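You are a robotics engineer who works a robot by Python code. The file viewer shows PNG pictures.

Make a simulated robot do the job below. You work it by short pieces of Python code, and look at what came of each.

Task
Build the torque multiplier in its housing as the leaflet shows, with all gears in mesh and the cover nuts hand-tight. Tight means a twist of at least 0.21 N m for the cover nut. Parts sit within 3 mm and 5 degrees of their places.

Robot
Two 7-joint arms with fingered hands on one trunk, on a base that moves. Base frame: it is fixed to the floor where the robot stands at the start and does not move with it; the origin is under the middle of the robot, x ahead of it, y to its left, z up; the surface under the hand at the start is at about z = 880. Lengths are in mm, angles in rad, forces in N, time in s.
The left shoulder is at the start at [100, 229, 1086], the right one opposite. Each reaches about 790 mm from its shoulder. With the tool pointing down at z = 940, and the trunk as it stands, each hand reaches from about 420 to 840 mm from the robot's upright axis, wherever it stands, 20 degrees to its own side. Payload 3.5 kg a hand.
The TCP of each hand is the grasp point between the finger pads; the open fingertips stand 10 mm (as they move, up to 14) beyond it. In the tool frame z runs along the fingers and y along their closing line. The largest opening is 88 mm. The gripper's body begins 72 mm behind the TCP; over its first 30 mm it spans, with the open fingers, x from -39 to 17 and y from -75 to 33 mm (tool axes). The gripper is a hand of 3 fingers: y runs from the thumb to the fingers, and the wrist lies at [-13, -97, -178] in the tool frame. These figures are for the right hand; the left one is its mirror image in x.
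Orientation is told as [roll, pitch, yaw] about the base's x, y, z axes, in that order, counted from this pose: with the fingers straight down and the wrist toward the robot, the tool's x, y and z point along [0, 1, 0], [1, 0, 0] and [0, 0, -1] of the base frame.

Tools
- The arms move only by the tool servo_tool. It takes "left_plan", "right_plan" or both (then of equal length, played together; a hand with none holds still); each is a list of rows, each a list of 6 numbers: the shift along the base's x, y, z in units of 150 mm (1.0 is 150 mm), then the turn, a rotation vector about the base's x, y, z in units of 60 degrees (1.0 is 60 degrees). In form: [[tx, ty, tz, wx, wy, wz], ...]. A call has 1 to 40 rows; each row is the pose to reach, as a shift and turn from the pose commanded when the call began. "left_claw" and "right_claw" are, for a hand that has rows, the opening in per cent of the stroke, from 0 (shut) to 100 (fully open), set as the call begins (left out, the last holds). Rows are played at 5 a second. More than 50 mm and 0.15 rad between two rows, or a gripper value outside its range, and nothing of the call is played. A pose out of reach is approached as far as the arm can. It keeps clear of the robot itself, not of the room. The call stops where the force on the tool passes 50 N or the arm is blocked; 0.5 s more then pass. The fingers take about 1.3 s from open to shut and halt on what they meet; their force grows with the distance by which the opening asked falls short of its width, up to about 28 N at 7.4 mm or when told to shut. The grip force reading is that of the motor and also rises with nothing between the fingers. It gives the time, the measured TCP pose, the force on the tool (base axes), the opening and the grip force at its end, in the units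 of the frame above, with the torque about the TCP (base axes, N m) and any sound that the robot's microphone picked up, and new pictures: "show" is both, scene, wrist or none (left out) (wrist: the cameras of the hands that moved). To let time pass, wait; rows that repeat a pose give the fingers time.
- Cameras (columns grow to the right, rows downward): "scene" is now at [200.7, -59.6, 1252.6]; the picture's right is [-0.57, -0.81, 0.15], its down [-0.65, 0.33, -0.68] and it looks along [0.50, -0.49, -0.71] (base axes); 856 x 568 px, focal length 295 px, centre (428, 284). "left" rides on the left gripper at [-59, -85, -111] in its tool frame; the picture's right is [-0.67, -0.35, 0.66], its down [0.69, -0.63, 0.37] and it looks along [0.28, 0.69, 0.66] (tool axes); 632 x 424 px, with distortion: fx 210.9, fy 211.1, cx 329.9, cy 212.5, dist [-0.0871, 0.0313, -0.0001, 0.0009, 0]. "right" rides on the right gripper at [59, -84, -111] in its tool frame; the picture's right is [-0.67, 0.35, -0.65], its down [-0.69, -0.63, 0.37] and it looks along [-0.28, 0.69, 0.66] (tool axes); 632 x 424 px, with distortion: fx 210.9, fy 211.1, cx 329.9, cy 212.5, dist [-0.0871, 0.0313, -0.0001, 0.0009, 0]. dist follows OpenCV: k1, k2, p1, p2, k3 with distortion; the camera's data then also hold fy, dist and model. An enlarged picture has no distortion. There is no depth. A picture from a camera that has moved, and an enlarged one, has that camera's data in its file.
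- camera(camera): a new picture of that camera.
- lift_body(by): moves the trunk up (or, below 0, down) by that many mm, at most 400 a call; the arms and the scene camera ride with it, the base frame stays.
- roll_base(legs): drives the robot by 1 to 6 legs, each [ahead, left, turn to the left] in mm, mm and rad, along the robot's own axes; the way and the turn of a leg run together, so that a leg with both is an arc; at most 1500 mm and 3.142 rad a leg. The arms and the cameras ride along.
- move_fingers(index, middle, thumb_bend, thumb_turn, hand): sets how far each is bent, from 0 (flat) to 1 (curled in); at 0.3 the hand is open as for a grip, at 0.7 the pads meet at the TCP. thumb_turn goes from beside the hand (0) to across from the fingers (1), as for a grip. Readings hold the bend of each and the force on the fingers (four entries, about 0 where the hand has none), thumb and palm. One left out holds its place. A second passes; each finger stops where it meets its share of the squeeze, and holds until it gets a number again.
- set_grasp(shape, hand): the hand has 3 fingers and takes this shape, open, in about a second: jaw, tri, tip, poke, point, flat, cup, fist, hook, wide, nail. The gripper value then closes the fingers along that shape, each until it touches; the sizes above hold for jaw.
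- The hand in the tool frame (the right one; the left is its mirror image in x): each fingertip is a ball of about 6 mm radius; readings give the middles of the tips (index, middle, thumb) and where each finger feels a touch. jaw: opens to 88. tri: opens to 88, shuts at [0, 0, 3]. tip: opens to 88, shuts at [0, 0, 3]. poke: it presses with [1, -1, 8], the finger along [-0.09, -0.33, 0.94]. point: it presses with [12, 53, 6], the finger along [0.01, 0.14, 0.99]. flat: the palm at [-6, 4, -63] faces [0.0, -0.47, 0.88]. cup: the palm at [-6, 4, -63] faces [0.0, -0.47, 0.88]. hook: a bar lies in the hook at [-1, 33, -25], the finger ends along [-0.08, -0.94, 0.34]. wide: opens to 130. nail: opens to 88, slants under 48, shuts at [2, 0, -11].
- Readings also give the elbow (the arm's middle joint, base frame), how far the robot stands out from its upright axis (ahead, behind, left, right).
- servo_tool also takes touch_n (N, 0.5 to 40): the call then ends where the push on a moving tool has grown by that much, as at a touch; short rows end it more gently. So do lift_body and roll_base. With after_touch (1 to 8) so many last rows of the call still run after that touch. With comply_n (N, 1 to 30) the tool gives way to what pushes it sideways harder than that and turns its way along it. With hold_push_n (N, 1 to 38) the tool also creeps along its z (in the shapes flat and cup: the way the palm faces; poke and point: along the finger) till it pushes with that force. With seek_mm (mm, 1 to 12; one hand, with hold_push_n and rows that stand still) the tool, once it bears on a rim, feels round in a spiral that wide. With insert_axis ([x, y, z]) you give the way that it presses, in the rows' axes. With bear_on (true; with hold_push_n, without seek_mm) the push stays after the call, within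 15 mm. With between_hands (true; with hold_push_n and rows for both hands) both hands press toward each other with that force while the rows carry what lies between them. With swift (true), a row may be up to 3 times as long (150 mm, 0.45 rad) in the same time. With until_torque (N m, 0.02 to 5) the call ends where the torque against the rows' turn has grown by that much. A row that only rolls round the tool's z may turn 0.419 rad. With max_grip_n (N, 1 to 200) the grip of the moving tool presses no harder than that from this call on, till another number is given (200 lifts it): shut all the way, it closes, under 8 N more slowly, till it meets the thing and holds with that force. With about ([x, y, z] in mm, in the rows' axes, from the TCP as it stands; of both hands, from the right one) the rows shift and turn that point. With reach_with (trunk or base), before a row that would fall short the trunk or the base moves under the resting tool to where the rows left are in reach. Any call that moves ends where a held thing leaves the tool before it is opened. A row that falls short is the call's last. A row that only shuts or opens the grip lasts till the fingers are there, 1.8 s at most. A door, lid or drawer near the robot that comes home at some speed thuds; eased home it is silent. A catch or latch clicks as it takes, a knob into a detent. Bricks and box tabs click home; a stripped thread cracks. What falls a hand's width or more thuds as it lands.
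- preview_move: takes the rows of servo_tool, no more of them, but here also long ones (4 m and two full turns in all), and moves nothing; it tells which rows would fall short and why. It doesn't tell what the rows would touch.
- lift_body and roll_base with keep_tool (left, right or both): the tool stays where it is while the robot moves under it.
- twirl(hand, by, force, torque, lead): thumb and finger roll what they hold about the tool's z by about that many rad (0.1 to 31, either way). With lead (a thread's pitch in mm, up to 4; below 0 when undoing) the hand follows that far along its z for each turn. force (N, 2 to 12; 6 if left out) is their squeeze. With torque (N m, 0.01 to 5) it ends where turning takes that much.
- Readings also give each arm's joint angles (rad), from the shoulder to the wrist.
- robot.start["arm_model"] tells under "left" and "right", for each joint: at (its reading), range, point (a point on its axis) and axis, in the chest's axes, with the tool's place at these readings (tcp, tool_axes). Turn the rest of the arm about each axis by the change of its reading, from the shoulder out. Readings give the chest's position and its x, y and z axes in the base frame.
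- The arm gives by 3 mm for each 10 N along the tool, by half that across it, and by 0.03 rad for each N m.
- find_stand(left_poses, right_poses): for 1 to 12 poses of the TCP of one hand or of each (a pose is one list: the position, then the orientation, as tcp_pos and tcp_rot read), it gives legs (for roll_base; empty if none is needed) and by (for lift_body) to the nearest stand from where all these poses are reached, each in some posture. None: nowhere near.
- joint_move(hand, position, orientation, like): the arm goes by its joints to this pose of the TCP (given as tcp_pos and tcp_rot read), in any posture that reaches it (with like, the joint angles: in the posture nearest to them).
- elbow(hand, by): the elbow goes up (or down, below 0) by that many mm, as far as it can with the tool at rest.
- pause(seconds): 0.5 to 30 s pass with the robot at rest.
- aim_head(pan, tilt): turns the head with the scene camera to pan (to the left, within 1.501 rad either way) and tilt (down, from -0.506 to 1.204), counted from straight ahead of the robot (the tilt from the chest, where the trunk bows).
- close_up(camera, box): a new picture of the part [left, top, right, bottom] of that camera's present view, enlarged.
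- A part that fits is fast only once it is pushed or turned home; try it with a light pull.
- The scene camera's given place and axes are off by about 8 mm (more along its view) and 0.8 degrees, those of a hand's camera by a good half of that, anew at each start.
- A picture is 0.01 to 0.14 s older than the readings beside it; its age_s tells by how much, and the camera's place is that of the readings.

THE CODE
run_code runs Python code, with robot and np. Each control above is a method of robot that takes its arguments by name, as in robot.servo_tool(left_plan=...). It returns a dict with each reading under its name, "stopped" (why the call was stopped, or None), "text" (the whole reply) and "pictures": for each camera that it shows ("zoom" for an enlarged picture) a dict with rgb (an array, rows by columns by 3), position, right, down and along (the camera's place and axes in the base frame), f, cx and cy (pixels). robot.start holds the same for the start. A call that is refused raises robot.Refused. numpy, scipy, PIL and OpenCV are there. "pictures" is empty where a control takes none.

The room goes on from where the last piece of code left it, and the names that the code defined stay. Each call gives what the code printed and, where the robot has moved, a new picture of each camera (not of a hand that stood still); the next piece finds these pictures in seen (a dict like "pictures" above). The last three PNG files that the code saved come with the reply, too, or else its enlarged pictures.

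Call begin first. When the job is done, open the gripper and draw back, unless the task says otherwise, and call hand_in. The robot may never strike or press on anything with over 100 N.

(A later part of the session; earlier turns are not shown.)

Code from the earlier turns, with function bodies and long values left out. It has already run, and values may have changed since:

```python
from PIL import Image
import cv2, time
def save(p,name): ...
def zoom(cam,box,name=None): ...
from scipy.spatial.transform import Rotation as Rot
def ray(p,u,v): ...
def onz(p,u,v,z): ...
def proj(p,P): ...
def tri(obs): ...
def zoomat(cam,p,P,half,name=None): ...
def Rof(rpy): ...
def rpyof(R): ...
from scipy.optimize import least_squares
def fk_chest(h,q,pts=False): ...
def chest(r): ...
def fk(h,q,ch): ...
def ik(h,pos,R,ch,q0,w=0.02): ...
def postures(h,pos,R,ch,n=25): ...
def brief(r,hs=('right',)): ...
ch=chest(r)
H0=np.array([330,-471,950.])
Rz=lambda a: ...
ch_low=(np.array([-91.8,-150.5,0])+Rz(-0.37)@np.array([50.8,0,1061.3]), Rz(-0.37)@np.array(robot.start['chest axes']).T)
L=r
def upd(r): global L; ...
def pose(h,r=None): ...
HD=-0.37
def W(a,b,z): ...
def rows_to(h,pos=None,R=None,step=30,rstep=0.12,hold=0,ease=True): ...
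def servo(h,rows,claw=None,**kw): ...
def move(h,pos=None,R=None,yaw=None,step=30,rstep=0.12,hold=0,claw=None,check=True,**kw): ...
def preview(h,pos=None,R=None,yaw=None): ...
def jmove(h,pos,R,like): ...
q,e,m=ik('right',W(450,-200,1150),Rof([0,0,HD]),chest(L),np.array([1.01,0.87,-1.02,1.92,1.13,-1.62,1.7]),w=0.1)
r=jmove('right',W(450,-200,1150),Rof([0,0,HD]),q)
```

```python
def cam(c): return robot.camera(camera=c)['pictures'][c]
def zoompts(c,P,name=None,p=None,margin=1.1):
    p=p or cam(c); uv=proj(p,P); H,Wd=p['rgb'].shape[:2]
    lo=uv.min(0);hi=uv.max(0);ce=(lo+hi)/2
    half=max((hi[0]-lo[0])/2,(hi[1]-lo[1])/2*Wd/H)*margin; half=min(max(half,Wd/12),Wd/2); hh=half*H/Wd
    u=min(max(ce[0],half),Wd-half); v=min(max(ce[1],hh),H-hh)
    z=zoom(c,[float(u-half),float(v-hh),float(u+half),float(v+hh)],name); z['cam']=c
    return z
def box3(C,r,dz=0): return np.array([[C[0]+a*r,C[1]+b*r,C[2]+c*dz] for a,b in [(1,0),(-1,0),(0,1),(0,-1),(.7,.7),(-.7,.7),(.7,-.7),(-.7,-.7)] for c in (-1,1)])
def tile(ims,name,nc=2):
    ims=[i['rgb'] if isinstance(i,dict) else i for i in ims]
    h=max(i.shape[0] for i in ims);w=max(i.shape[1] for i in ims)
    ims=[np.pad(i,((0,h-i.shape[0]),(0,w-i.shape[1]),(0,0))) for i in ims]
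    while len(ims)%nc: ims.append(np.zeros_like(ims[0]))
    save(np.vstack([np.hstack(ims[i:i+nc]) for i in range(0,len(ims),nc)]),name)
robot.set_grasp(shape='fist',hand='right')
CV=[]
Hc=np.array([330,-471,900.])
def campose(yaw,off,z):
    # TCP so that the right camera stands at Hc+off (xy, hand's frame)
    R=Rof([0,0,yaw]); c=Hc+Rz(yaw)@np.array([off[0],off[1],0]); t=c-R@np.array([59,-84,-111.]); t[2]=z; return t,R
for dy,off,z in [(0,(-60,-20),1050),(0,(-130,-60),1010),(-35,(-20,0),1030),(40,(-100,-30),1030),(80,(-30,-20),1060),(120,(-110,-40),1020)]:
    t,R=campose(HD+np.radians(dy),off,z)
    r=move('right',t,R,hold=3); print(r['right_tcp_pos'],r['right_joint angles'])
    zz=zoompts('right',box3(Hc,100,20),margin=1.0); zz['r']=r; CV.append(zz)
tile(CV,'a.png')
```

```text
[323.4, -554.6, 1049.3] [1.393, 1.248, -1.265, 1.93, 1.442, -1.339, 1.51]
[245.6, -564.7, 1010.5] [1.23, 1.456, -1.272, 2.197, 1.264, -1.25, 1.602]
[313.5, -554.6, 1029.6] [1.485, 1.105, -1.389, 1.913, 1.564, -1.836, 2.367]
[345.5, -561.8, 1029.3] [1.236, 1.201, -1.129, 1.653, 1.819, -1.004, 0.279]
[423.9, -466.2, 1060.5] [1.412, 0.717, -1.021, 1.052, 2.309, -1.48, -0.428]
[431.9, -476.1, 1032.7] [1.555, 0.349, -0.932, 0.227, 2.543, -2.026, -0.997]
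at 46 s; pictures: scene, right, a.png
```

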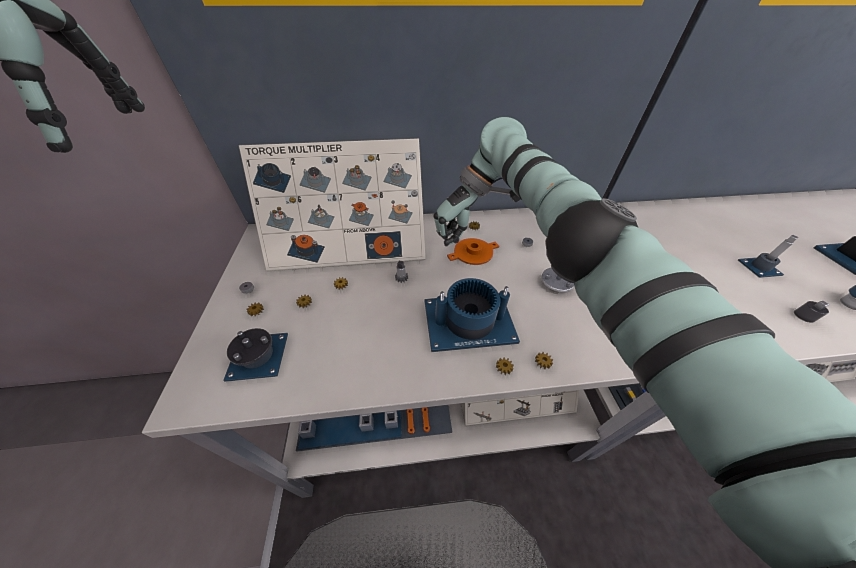

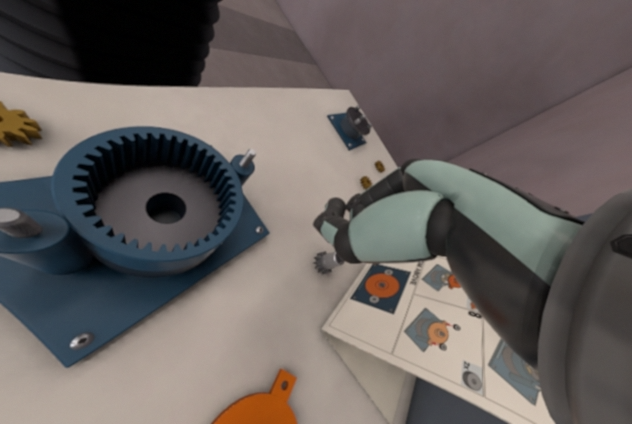

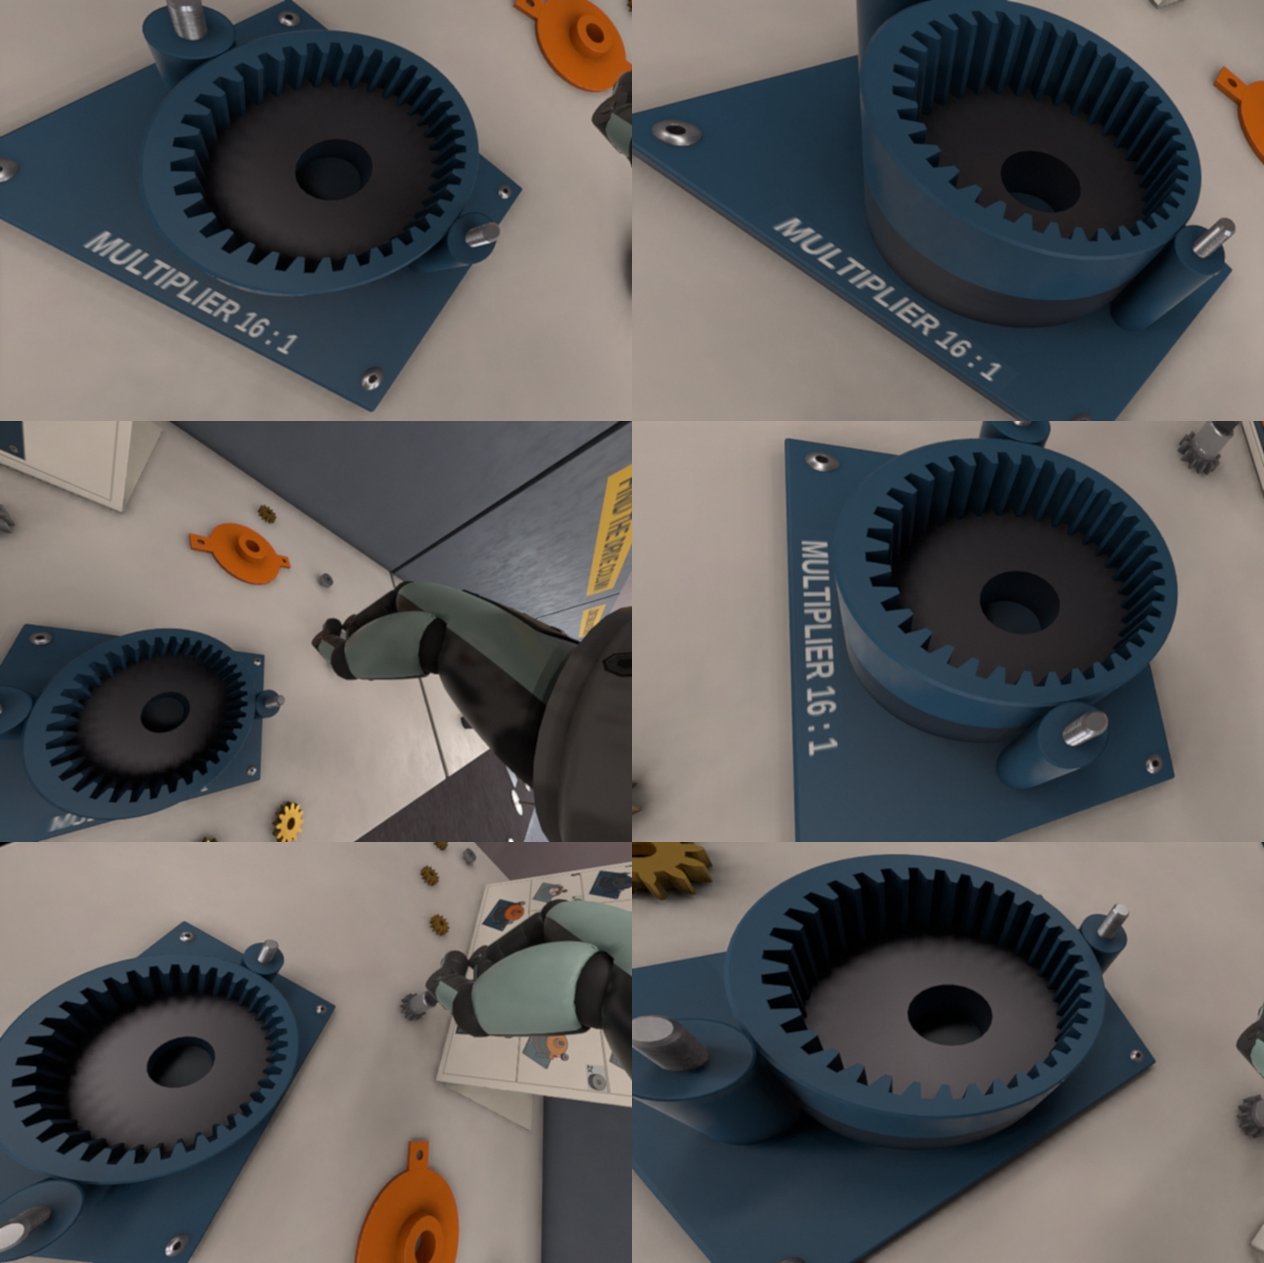

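```python
CAL={'right':np.zeros(6),'left':np.zeros(6),'scene':np.zeros(6)}
def corr(p,x=None,c=None):
    if x is None: x=CAL[c or p['cam']]
    M=np.array([p['right'],p['down'],p['along']]).T
    U,_,Vt=np.linalg.svd(M); M=U@Vt
    q=dict(p); q['position']=np.array(p['position'])+M@x[:3]
    M2=M@Rot.from_rotvec(x[3:6]).as_matrix(); q['right'],q['down'],q['along']=M2.T
    return q
obs=[(0,'FR',372,379),(0,'BL',289,18),(0,'BR',504,191),(0,'SR',490,233),(0,'FL',1,170),
(1,'FL',45,131),(1,'SR',593,224),(2,'BL',40,217),(2,'BR',258,241),(2,'FR',252,350),
(3,'FL',189,40),(3,'BR',522,343),(3,'SR',466,298),(4,'FL',187,94),(4,'BL',321,167),(4,'BR',177,403),(4,'SL',270,103),(5,'BL',504,213),(5,'SL',488,68),(5,'SR',22,187)]
names=sorted(set(o[1] for o in obs))
X0=np.array([tri([(CV[i],u,v) for i,n,u,v in obs if n==nm])[0] for nm in names])
def f(x):
    X=x[6:].reshape(-1,3)
    return np.r_[np.concatenate([proj(corr(CV[i],x[:6]),X[names.index(n)])[0]-[u,v] for i,n,u,v in obs]),x[:3]/5,x[3:6]/0.008]
print(np.abs(f(np.r_[np.zeros(6),X0.ravel()])).mean())
s=least_squares(f,np.r_[np.zeros(6),X0.ravel()],x_scale=np.r_[1,1,1,.005,.005,.005,np.ones(X0.size)]); print(s.x[:3],s.x[3:6]*57.3,np.abs(s.fun).mean()); print(names);print(s.x[6:].reshape(-1,3)); print(s.fun[:-6].reshape(-1,2).T)
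CAL['right']=s.x[:6].copy()
print([(z['f'],z['cx'],z['cy']) for z in CV]); print(repr(CV[0]['position']),list(CV[0]['right']))
```

```text
1.8842313215984314
[ 3.27 -1.34  1.96] [-0.78 -0.39 -0.09] 0.5262188335655982
['BL', 'BR', 'FL', 'FR', 'SL', 'SR']
[[ 410.13 -419.04  899.93]
 [ 350.02 -575.71  898.71]
 [ 300.85 -377.75  899.86]
 [ 240.6  -530.67  908.16]
 [ 348.6  -414.79  995.93]
 [ 301.75 -536.48  996.32]]
[[ 0.06 -0.16  0.72  1.8  -0.44 -0.46  0.77  0.08 -1.44 -0.09  1.54 -0.27 -2.04 -0.76 -0.35 -0.43  0.08 -0.12 -0.07  0.54]
 [ 0.   -0.07  0.27 -1.28  0.99 -0.42 -0.3  -0.43 -1.32  0.08  0.2  -0.14  0.98  0.94 -0.16 -0.02 -0.03  0.11 -0.01 -0.17]]
[(381.1, 622.2, 98.1), (448.7, 680.9, 293.2), (197.3, 327.2, 211.0), (431.2, 668.6, 190.9), (274.5, 447.3, 128.1), (389.0, 635.5, 181.4)]
array([ 265.9, -469.5, 1161.1]) [np.float64(0.086), np.float64(-0.7554), np.float64(0.6497)]
at 46 s; pictures: none, as the robot has not moved
```

```python
from PIL import ImageDraw
from scipy.ndimage import map_coordinates,gaussian_filter
def ortho(p,C,half,res=0.2,cal=True,gain=1.0):
    # top view, picture up = base +x, picture right = base -y
    q=corr(p) if cal else p
    n=int(round(2*half/res))+1; g=np.linspace(half,-half,n)
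    X,Y=np.meshgrid(C[0]+g,C[1]+g,indexing='ij')
    uv=proj(q,np.c_[X.ravel(),Y.ravel(),np.full(X.size,C[2])]).astype(np.float32)-PIX
    im=cv2.remap(p['rgb'],uv[:,0].reshape(n,n),uv[:,1].reshape(n,n),cv2.INTER_CUBIC)
    return np.clip(im.astype(float)*gain,0,255).astype(np.uint8)
PIX=np.float32(0.5)
def grid(im,C,half,step=10,col=(255,255,0)):
    I=Image.fromarray(im); d=ImageDraw.Draw(I); n=im.shape[0]-1; k=n/(2*half)
    for x in np.arange(np.ceil((C[0]-half)/step)*step,C[0]+half,step):
        v=(C[0]+half-x)*k; d.text((2,v-5),'%g'%x,fill=col)
        for y in np.arange(np.ceil((C[1]-half)/step)*step,C[1]+half,step):
            u=(C[1]+half-y)*k; d.line([u-2,v,u+2,v],fill=col); d.line([u,v-2,u,v+2],fill=col)
    for y in np.arange(np.ceil((C[1]-half)/step)*step,C[1]+half,step):
        d.text(((C[1]+half-y)*k-10,2),'%g'%y,fill=col)
    return np.array(I)
for z in np.arange(966,990,2.):
    C=[325.3,-475.7,z]
    ims=[gaussian_filter(ortho(v,C,50,0.4).astype(float)[...,2],1) for v in CV]
    g=np.linspace(50,-50,251); rr=np.hypot(*np.meshgrid(g,g)); m=(rr>38)&(rr<48)
    hp=[(i-gaussian_filter(i,6))[m] for i in ims]
    print(z,np.corrcoef(hp).mean().round(3),end='; ')
C=[325.3,-475.7,978]
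tile([grid(ortho(v,C,75,0.25,gain=1.8),C,75) for v in CV],'a.png',3)
```

```text
966.0 0.148; 968.0 0.184; 970.0 0.308; 972.0 0.561; 974.0 0.787; 976.0 0.639; 978.0 0.32; 980.0 0.149; 982.0 0.122; 984.0 0.152; 986.0 0.166; 988.0 0.153;
at 46 s; pictures: a.png
```

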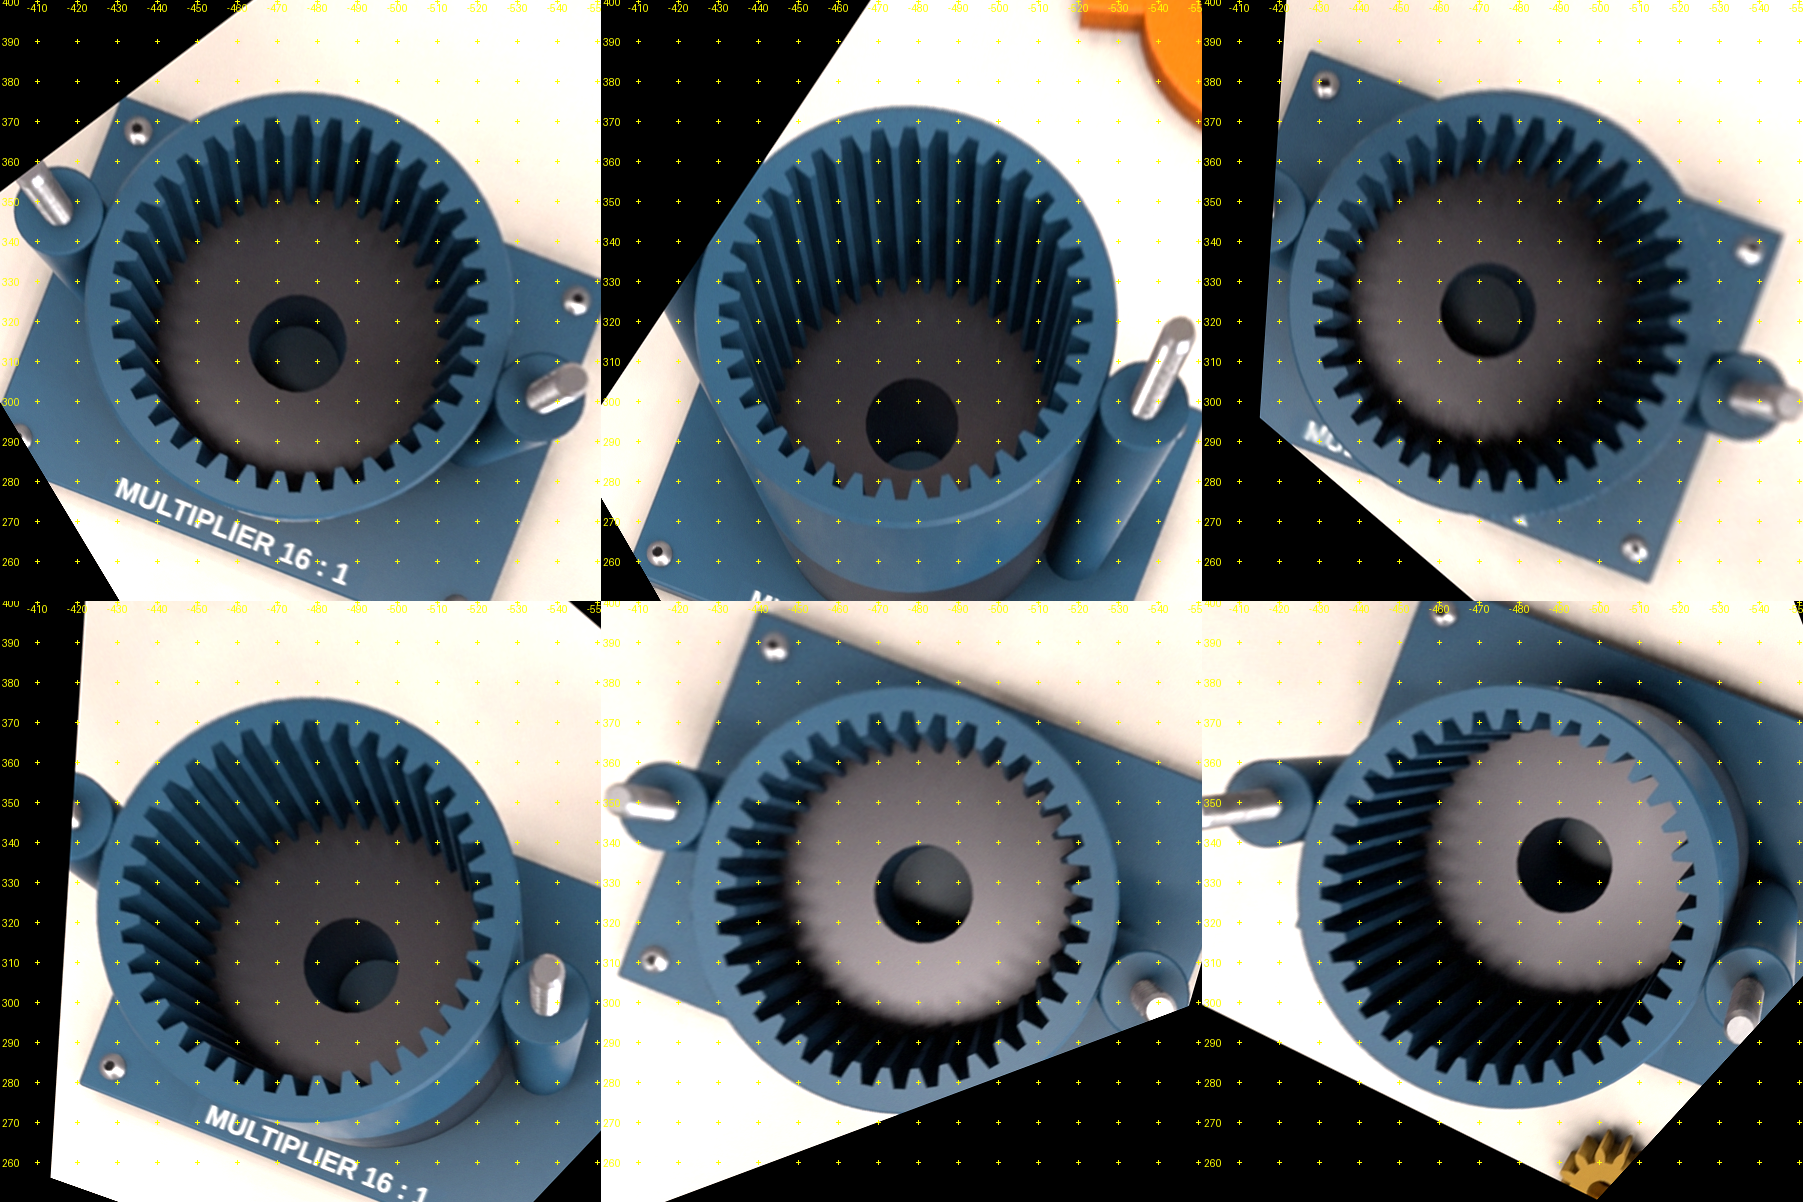

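```python
def circ(C,r,n=72,a0=0,a1=360):
    a=np.radians(np.linspace(a0,a1,n,endpoint=False)); N=np.c_[np.cos(a),np.sin(a),0*a]
    return np.array(C,float)+r*N,N
def teeth(C,nt,ph,r_in,r_out,w_in,w_out):
    # nt outward bumps centred on ph; half widths w_in (at r_in) and w_out (at r_out), mm. normals point outward of bump region
    P=[];N=[]
    for k in range(nt):
        a=ph+2*np.pi*k/nt; e=np.array([np.cos(a),np.sin(a),0]); t=np.array([-e[1],e[0],0])
        P.append(e*r_out);N.append(e)
        for sg in (-1,1):
            A=e*r_in+sg*t*w_in;B=e*r_out+sg*t*w_out; d=(B-A)/np.linalg.norm(B-A); n=sg*np.cross([0,0,1],d)
            for s_ in (0.3,0.7): P.append(A+(B-A)*s_);N.append(n)
        b=a+np.pi/nt; e2=np.array([np.cos(b),np.sin(b),0]); P.append(e2*r_in);N.append(e2)
    return np.array(C,float)+np.array(P),np.array(N)
def find_edges(p,q,P,N,rad=1.0,pol=0,thr=4,sig=0.7):
    img=p.setdefault('_g',gaussian_filter(p['rgb'].astype(float),(sig,sig,0)))
    uv=proj(q,P); T=np.cross([0,0,1],N); tt=proj(q,P+0.1*T)-uv; nn=proj(q,P+0.1*N)-uv
    tt/=np.linalg.norm(tt,axis=1)[:,None]; n2=np.c_[tt[:,1],-tt[:,0]]; k=(n2*nn).sum(1)*10; n2*=np.sign(k)[:,None]; k=np.abs(k)
    s=np.linspace(-1,1,41)[None,:]*np.maximum(rad*k,1.5)[:,None]
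    def samp(o): 
        X=uv[:,None,:]+(s+o)[...,None]*n2[:,None,:]-0.5
        return np.stack([map_coordinates(img[...,c],[X[...,1],X[...,0]],order=1,cval=np.nan) for c in range(3)],-1)
    d=samp(0.5)-samp(-0.5)
    g=np.linalg.norm(d,axis=-1) if pol==0 else pol*d.sum(-1)/1.732
    bad=np.isnan(g).any(1); g=np.nan_to_num(g); j=g.argmax(1); ii=np.arange(len(P)); gm=g[ii,j]
    ok=(~bad)&(j>1)&(j<39)&(gm>thr)
    w=np.clip(g-0.7*gm[:,None],0,None)*(np.abs(s-s[ii,j][:,None])<1.5); sm=(w*s).sum(1)/np.maximum(w.sum(1),1e-9)
    return uv+sm[:,None]*n2,n2,ok,k
def edgefit(views,model,x0,camf=None,rads=(2,1,0.6),extra=None,thr=3,xs=None,verbose=True):
    # model(x,i)-> list of (P,N,pol); camf(x,i)-> corrected camera
    camf=camf or (lambda x,i: corr(views[i])); x=np.array(x0,float)
    for rad in rads:
        M=[[find_edges(views[i],camf(x,i),P,N,rad,pol,thr) for P,N,pol in model(x,i)] for i in range(len(views))]
        def f(x):
            o=[]
            for i in range(len(views)):
                q=camf(x,i)
                for (P,N,pol),(e,n2,ok,k) in zip(model(x,i),M[i]): o.append(((proj(q,P)-e)*n2).sum(1)[ok])
            if extra: o.append(extra(x))
            return np.concatenate(o)
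        s=least_squares(f,x,loss='cauchy',f_scale=max(0.5,rad*0.7),x_scale=xs if xs is not None else 'jac',max_nfev=30); x=s.x
    if verbose: print('n',len(s.fun),'med|res|px',np.median(np.abs(s.fun)).round(2))
    return x
def ringm(x,i):
    C=x[6:9]
    return [(*teeth(C,36,x[9],x[10],x[11],x[12],x[13]),1),(*circ(C,x[14],90),0),(*circ([C[0],C[1],x[15]],x[16],60),1)]
Xs=s.x[6:].copy() if len(s.x)==24 else None
def ex(x):
    X=x[17:].reshape(-1,3)
    return np.concatenate([proj(corr(CV[i],x[:6]),X[names.index(n)])[0]-[u,v] for i,n,u,v in obs])
x0=np.r_[CAL['right'],325.3,-475.7,974.3,np.radians(-1.5),42.5,48,2.6,1.2,54.5,938,14.3,Xs]
xr=edgefit(CV,ringm,x0,lambda x,i:corr(CV[i],x[:6]),rads=(2,1.5,1,0.6,0.6),extra=ex)
print(xr[:3],np.degrees(xr[3:6]),xr[6:9],np.degrees(xr[9]),xr[10:17]); print(xr[17:].reshape(-1,3))
def draw(p,curves,q=None,k=1,gain=1.5,col=(255,0,0)):
    q=q or corr(p); im=np.clip(p['rgb']*float(gain),0,255).astype(np.uint8)
    if k!=1: im=cv2.resize(im,None,fx=k,fy=k,interpolation=cv2.INTER_CUBIC)
    for c in curves:
        for u,v in proj(q,c[0] if isinstance(c,tuple) else c)*k:
            if abs(u)<1e4 and abs(v)<1e4: cv2.circle(im,(int((u-.5)*16),int((v-.5)*16)),12,col,-1,cv2.LINE_AA,4)
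    return im
tile([draw(v,ringm(xr,0),corr(v,xr[:6]),1.4) for v in CV],'a.png')
```

```text
n 1946 med|res|px 0.28
[0.23 2.   5.96] [-0.34 -0.69  0.03] [ 325.08 -475.79  969.15] -0.9434875037081125 [ 42.88  47.97   2.61   1.46  54.01 929.38  14.97]
[[ 409.56 -418.19  894.58]
 [ 349.96 -574.73  893.46]
 [ 300.07 -377.37  895.87]
 [ 241.03 -530.87  899.6 ]
 [ 348.07 -414.69  990.29]
 [ 301.91 -537.03  991.07]]
at 46 s; pictures: a.png
```

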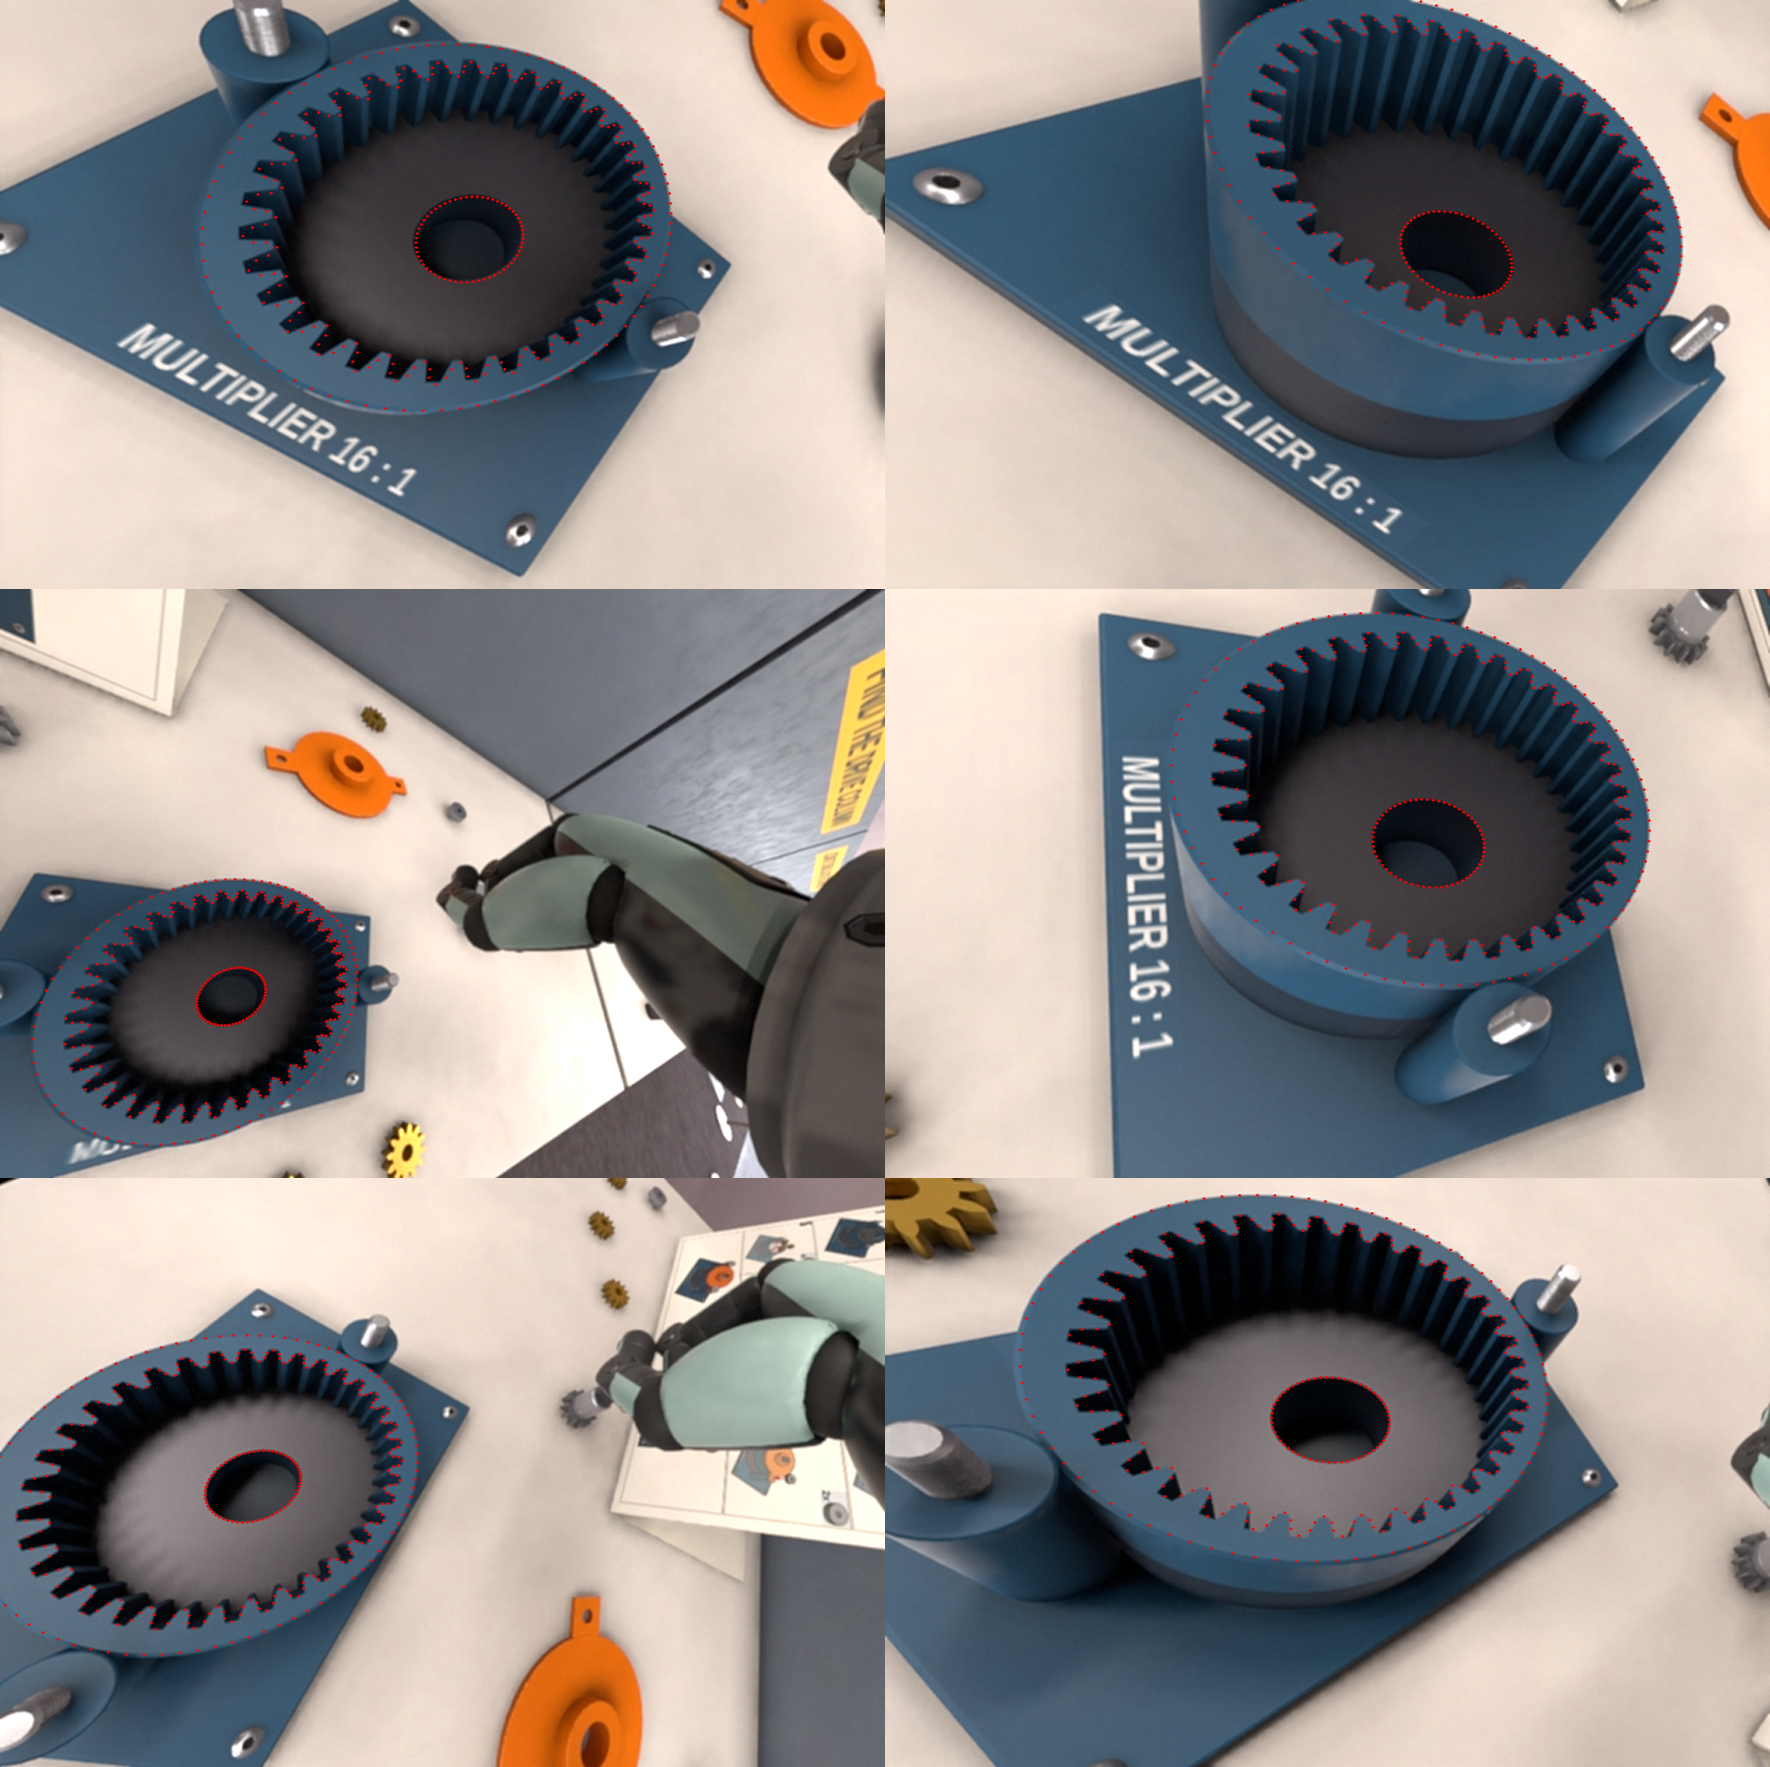

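```python
CAL['right']=xr[:6].copy()
RC=np.array([325.1,-475.8,965.])
CAMR=np.array([59,-84,-111.]); 
def lookpose(h,target,R,dist,dirt=None):
    # TCP such that target lies at dist along direction dirt (tool axes) from the hand's camera
    m=np.array([1,1,1.]) if h=='right' else np.array([-1,1,1.])
    d=np.array(dirt if dirt is not None else [-0.05,0.45,0.89])*m; d/=np.linalg.norm(d)
    return np.array(target)-R@(CAMR*m+d*dist)
move('right',[340,-500,1080],yaw=HD+0.7)
for dy,ro,pi,dist in [(20,0,25,230),(20,-25,0,230),(20,0,-25,230),(20,25,0,230)]:
    R=Rz(HD+np.radians(dy))@Rof([np.radians(ro),np.radians(pi),0]); t=lookpose('right',RC,R,dist,[0.05,0.35,0.93])
    print(t,preview('right',t,R)[:150])
    assert t[2]>1030
    r=move('right',t,R,hold=3); print(r['right_tcp_pos'],r['right_joint angles'])
    zz=zoompts('right',box3(RC,62,10),margin=1.0); zz['r']=r; CV.append(zz)
tile([draw(v,ringm(xr,0),None,1) for v in CV[6:]],'a.png')
```

```text
[ 370.36 -547.32 1057.94] every row is in reach
right fingertips at the last pose, as now bent (base frame): [[388.0, -543.0, 1103.0], [387.0, -556.0, 1103.0], [393.0, -532.0, 
[371.1, -546.5, 1057.0] [1.529, 0.881, -1.258, 1.223, 2.08, -1.674, 0.817]
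[ 327.77 -495.86 1089.06] every row is in reach
right fingertips at the last pose, as now bent (base frame): [[324.0, -473.0, 1131.0], [323.0, -484.0, 1136.0], [344.0, -476.0, 
[330.7, -499.1, 1091.6] [1.597, 1.066, -1.351, 2.018, 1.452, -1.681, 1.398]
[ 282.49 -545.48 1060.55] every row is in reach
right fingertips at the last pose, as now bent (base frame): [[256.0, -538.0, 1100.0], [255.0, -551.0, 1099.0], [288.0, -527.0, 
[281.2, -544.3, 1059.1] [1.026, 1.543, -1.11, 2.276, 0.654, -0.754, 1.473]
[ 325.93 -583.74 1029.43] every row is in reach
right fingertips at the last pose, as now bent (base frame): [[320.0, -599.0, 1074.0], [319.0, -611.0, 1069.0], [340.0, -575.0, 
Traceback (most recent call last):
  File "code14", line 14, in <module>
    assert t[2]>1030
           ^^^^^^^^^
AssertionError
at 55 s; pictures: scene, right, 069_zoom.png, 073_zoom.png, 077_zoom.png
```

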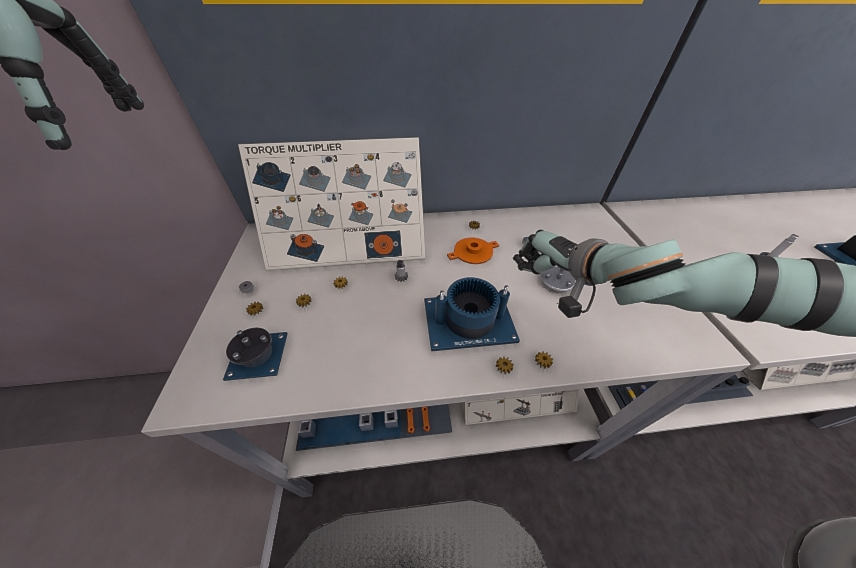

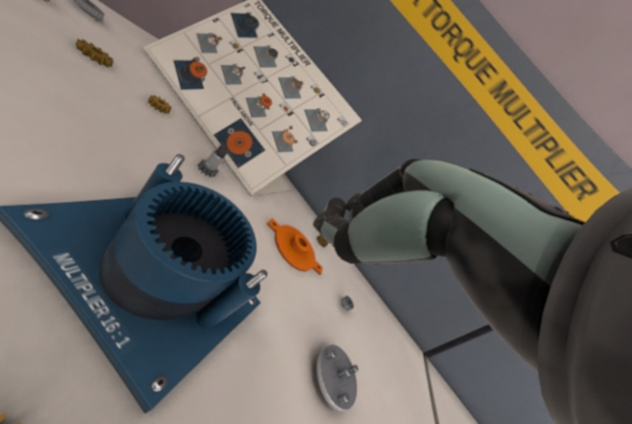

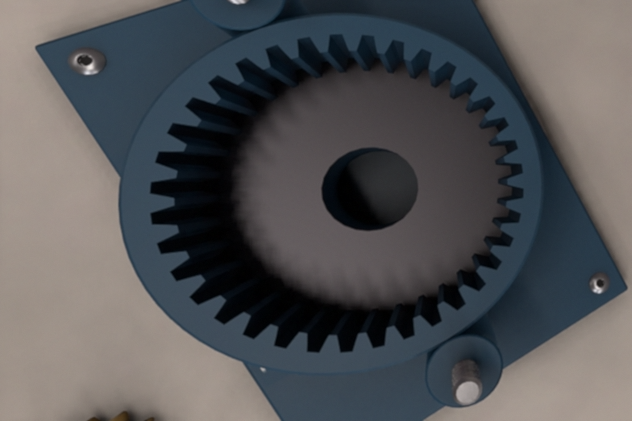

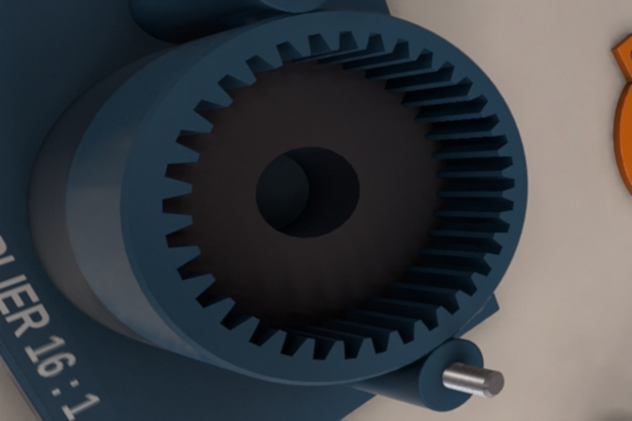

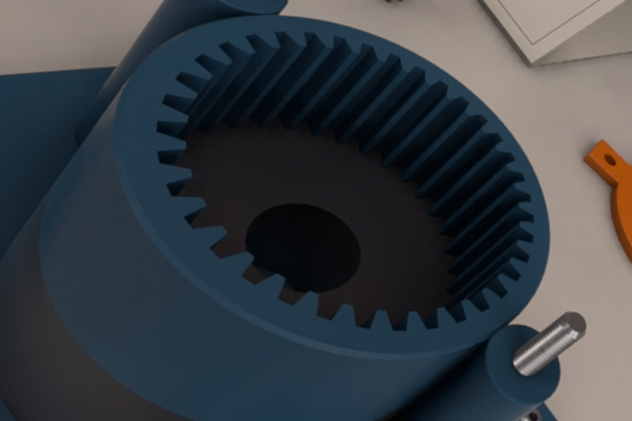

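```python
xr=edgefit(CV,ringm,xr,lambda x,i:corr(CV[i],x[:6]),rads=(3,2,1.5,1,0.6,0.6),extra=ex)
print(xr[:3],np.degrees(xr[3:6]),xr[6:9],np.degrees(xr[9]),xr[10:17]); print(xr[17:].reshape(-1,3))
CAL['right']=xr[:6].copy()
for i,v in enumerate(CV):
    def m1(x,i): 
        y=xr.copy(); y[6:10]+=x; y[15]+=x[2]; return ringm(y,i)
    x=edgefit([v],m1,np.zeros(4),rads=(1,0.6),verbose=False); print(i,x[:3],np.degrees(x[3]).round(2))
r=move('right',[250,-600,1120],yaw=HD+0.3)
robot.set_grasp(shape='fist',hand='left')
q,e,m=ik('left',W(450,100,1100),Rof([0,0,HD-0.7]),chest(L),np.array(L['left_joint angles']),w=0.1); print(q,e,m)
print(preview('left',W(450,100,1150),yaw=HD-0.7))
```

```text
n 2796 med|res|px 0.38
[-2.12  2.22  7.39] [-0.6  -0.44 -0.01] [ 325.25 -475.66  966.2 ] -1.1624468473136498 [ 42.93  48.04   2.65   1.49  53.96 926.36  15.06]
[[ 409.88 -418.8   892.21]
 [ 350.06 -575.3   890.63]
 [ 300.9  -377.49  891.86]
 [ 240.85 -530.53  899.26]
 [ 348.33 -414.7   987.6 ]
 [ 301.78 -536.79  988.34]]
0 [0.31 0.53 0.09] -0.02
1 [ 0.59 -0.64 -0.49] 0.07
2 [-0.27 -0.04  0.48] -0.01
3 [ 0.16  0.03 -0.41] 0.02
4 [ 0.06 -0.04  0.13] -0.07
5 [-0.02  0.02 -0.07] 0.05
6 [ 0.84  0.42 -0.43] 0.17
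7 [ 0.12 -0.29 -0.77] -0.14
8 [-0.28  0.09  0.34] -0.01
[ 1.4   1.11 -1.06  2.11  1.67 -1.33  1.05] 0.003933984700634358 0.40682148937006124
every row is in reach
left fingertips at the last pose, as now bent (base frame): [[359.0, -220.0, 1196.0], [369.0, -212.0, 1194.0], [358.0, -246.0, 1168.0]]
at 57 s; pictures: scene, right, left
```

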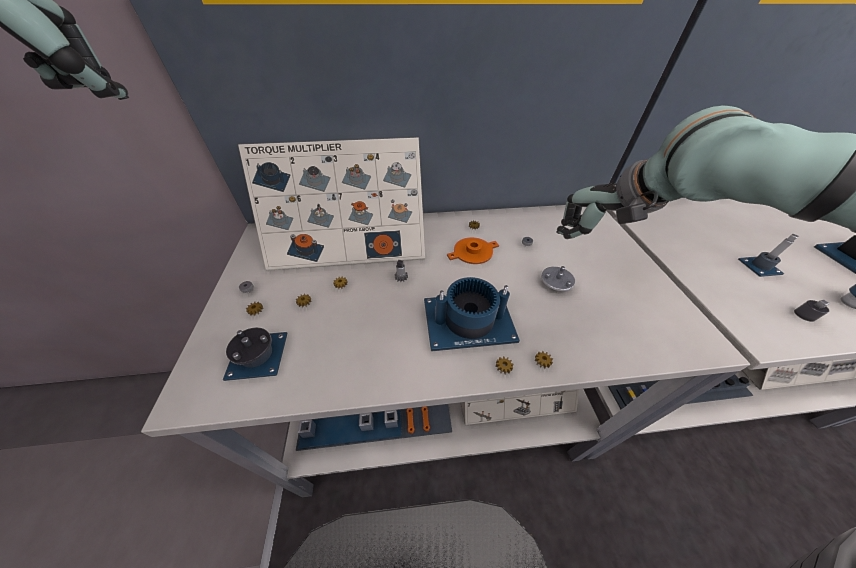

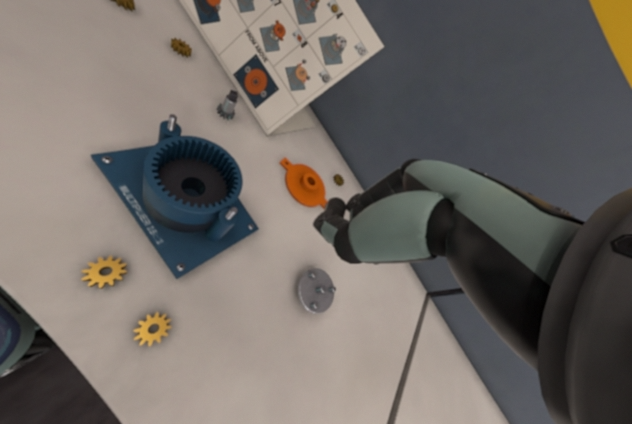

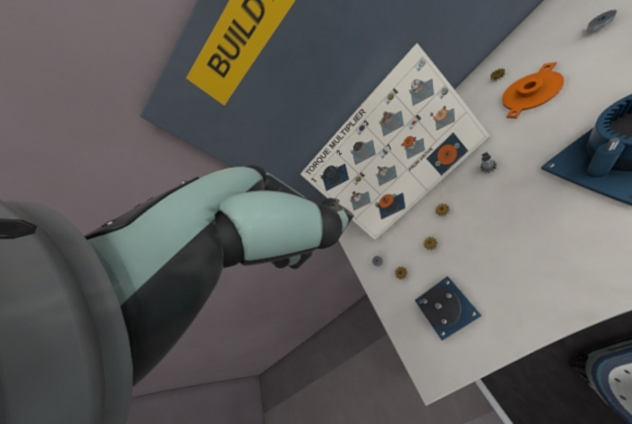

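```python
RC=np.array([325.25,-475.66,966.2]); RPH=np.radians(-1.05)
def ringfix(d=np.zeros(4)):
    y=xr.copy(); y[6:9]=RC+d[:3]; y[9]=RPH+d[3]; y[15]=RC[2]-40+d[2]; return ringm(y,0)
move('right',[200,-680,1120],yaw=HD+0.3)
robot.set_grasp(shape='tip',hand='left'); servo('left',[[0]*6]*4,claw=10)
move('left',W(450,100,1150),yaw=HD-0.7)
LV=[]
for dy,ro,pi,dist in [(-40,0,0,230),(-80,0,0,240),(-40,0,20,230),(-40,0,-20,240),(-10,20,0,230)]:
    R=Rz(HD+np.radians(dy))@Rof([np.radians(ro),np.radians(pi),0]); t=lookpose('left',RC,R,dist,[0.05,0.35,0.93])
    pv=preview('left',t,R); print(t,pv[:60])
    if t[2]<1030 or not pv.startswith('every'): continue
    r=move('left',t,R,hold=3); print(r['left_tcp_pos'],r['left_joint angles'])
    zz=zoompts('left',box3(RC,62,10),margin=1.0); zz['r']=r; LV.append(zz)
r=move('left',W(450,200,1150),yaw=HD-0.4)
tile([draw(v,ringfix(),None,1) for v in LV],'a.png')
```

```text
[ 388.57 -444.38 1070.19] every row is in reach
left fingertips at the last pose, as n
[387.7, -445.4, 1071.1] [1.742, 0.414, -1.435, 1.265, 1.662, -1.07, 0.927]
[ 395.04 -489.04 1079.54] every row is in reach
left fingertips at the last pose, as n
[394.7, -490.8, 1080.7] [1.719, 0.073, -1.08, 0.485, 2.203, -1.356, -0.344]
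[ 405.61 -475.38 1062.86] left hand would fall short: row 5, 6, 7 (row 5: the arm is s
[ 368.65 -407.11 1072.55] every row is in reach
left fingertips at the last pose, as n
[369.3, -406.8, 1071.8] [1.508, 0.663, -1.304, 1.805, 0.965, -1.012, 1.363]
[ 343.82 -450.97 1088.05] every row is in reach
left fingertips at the last pose, as n
[342.0, -452.9, 1088.2] [1.911, 0.105, -1.449, 1.141, 1.705, -1.852, 1.758]
at 78 s; pictures: scene, right, left, a.png
```

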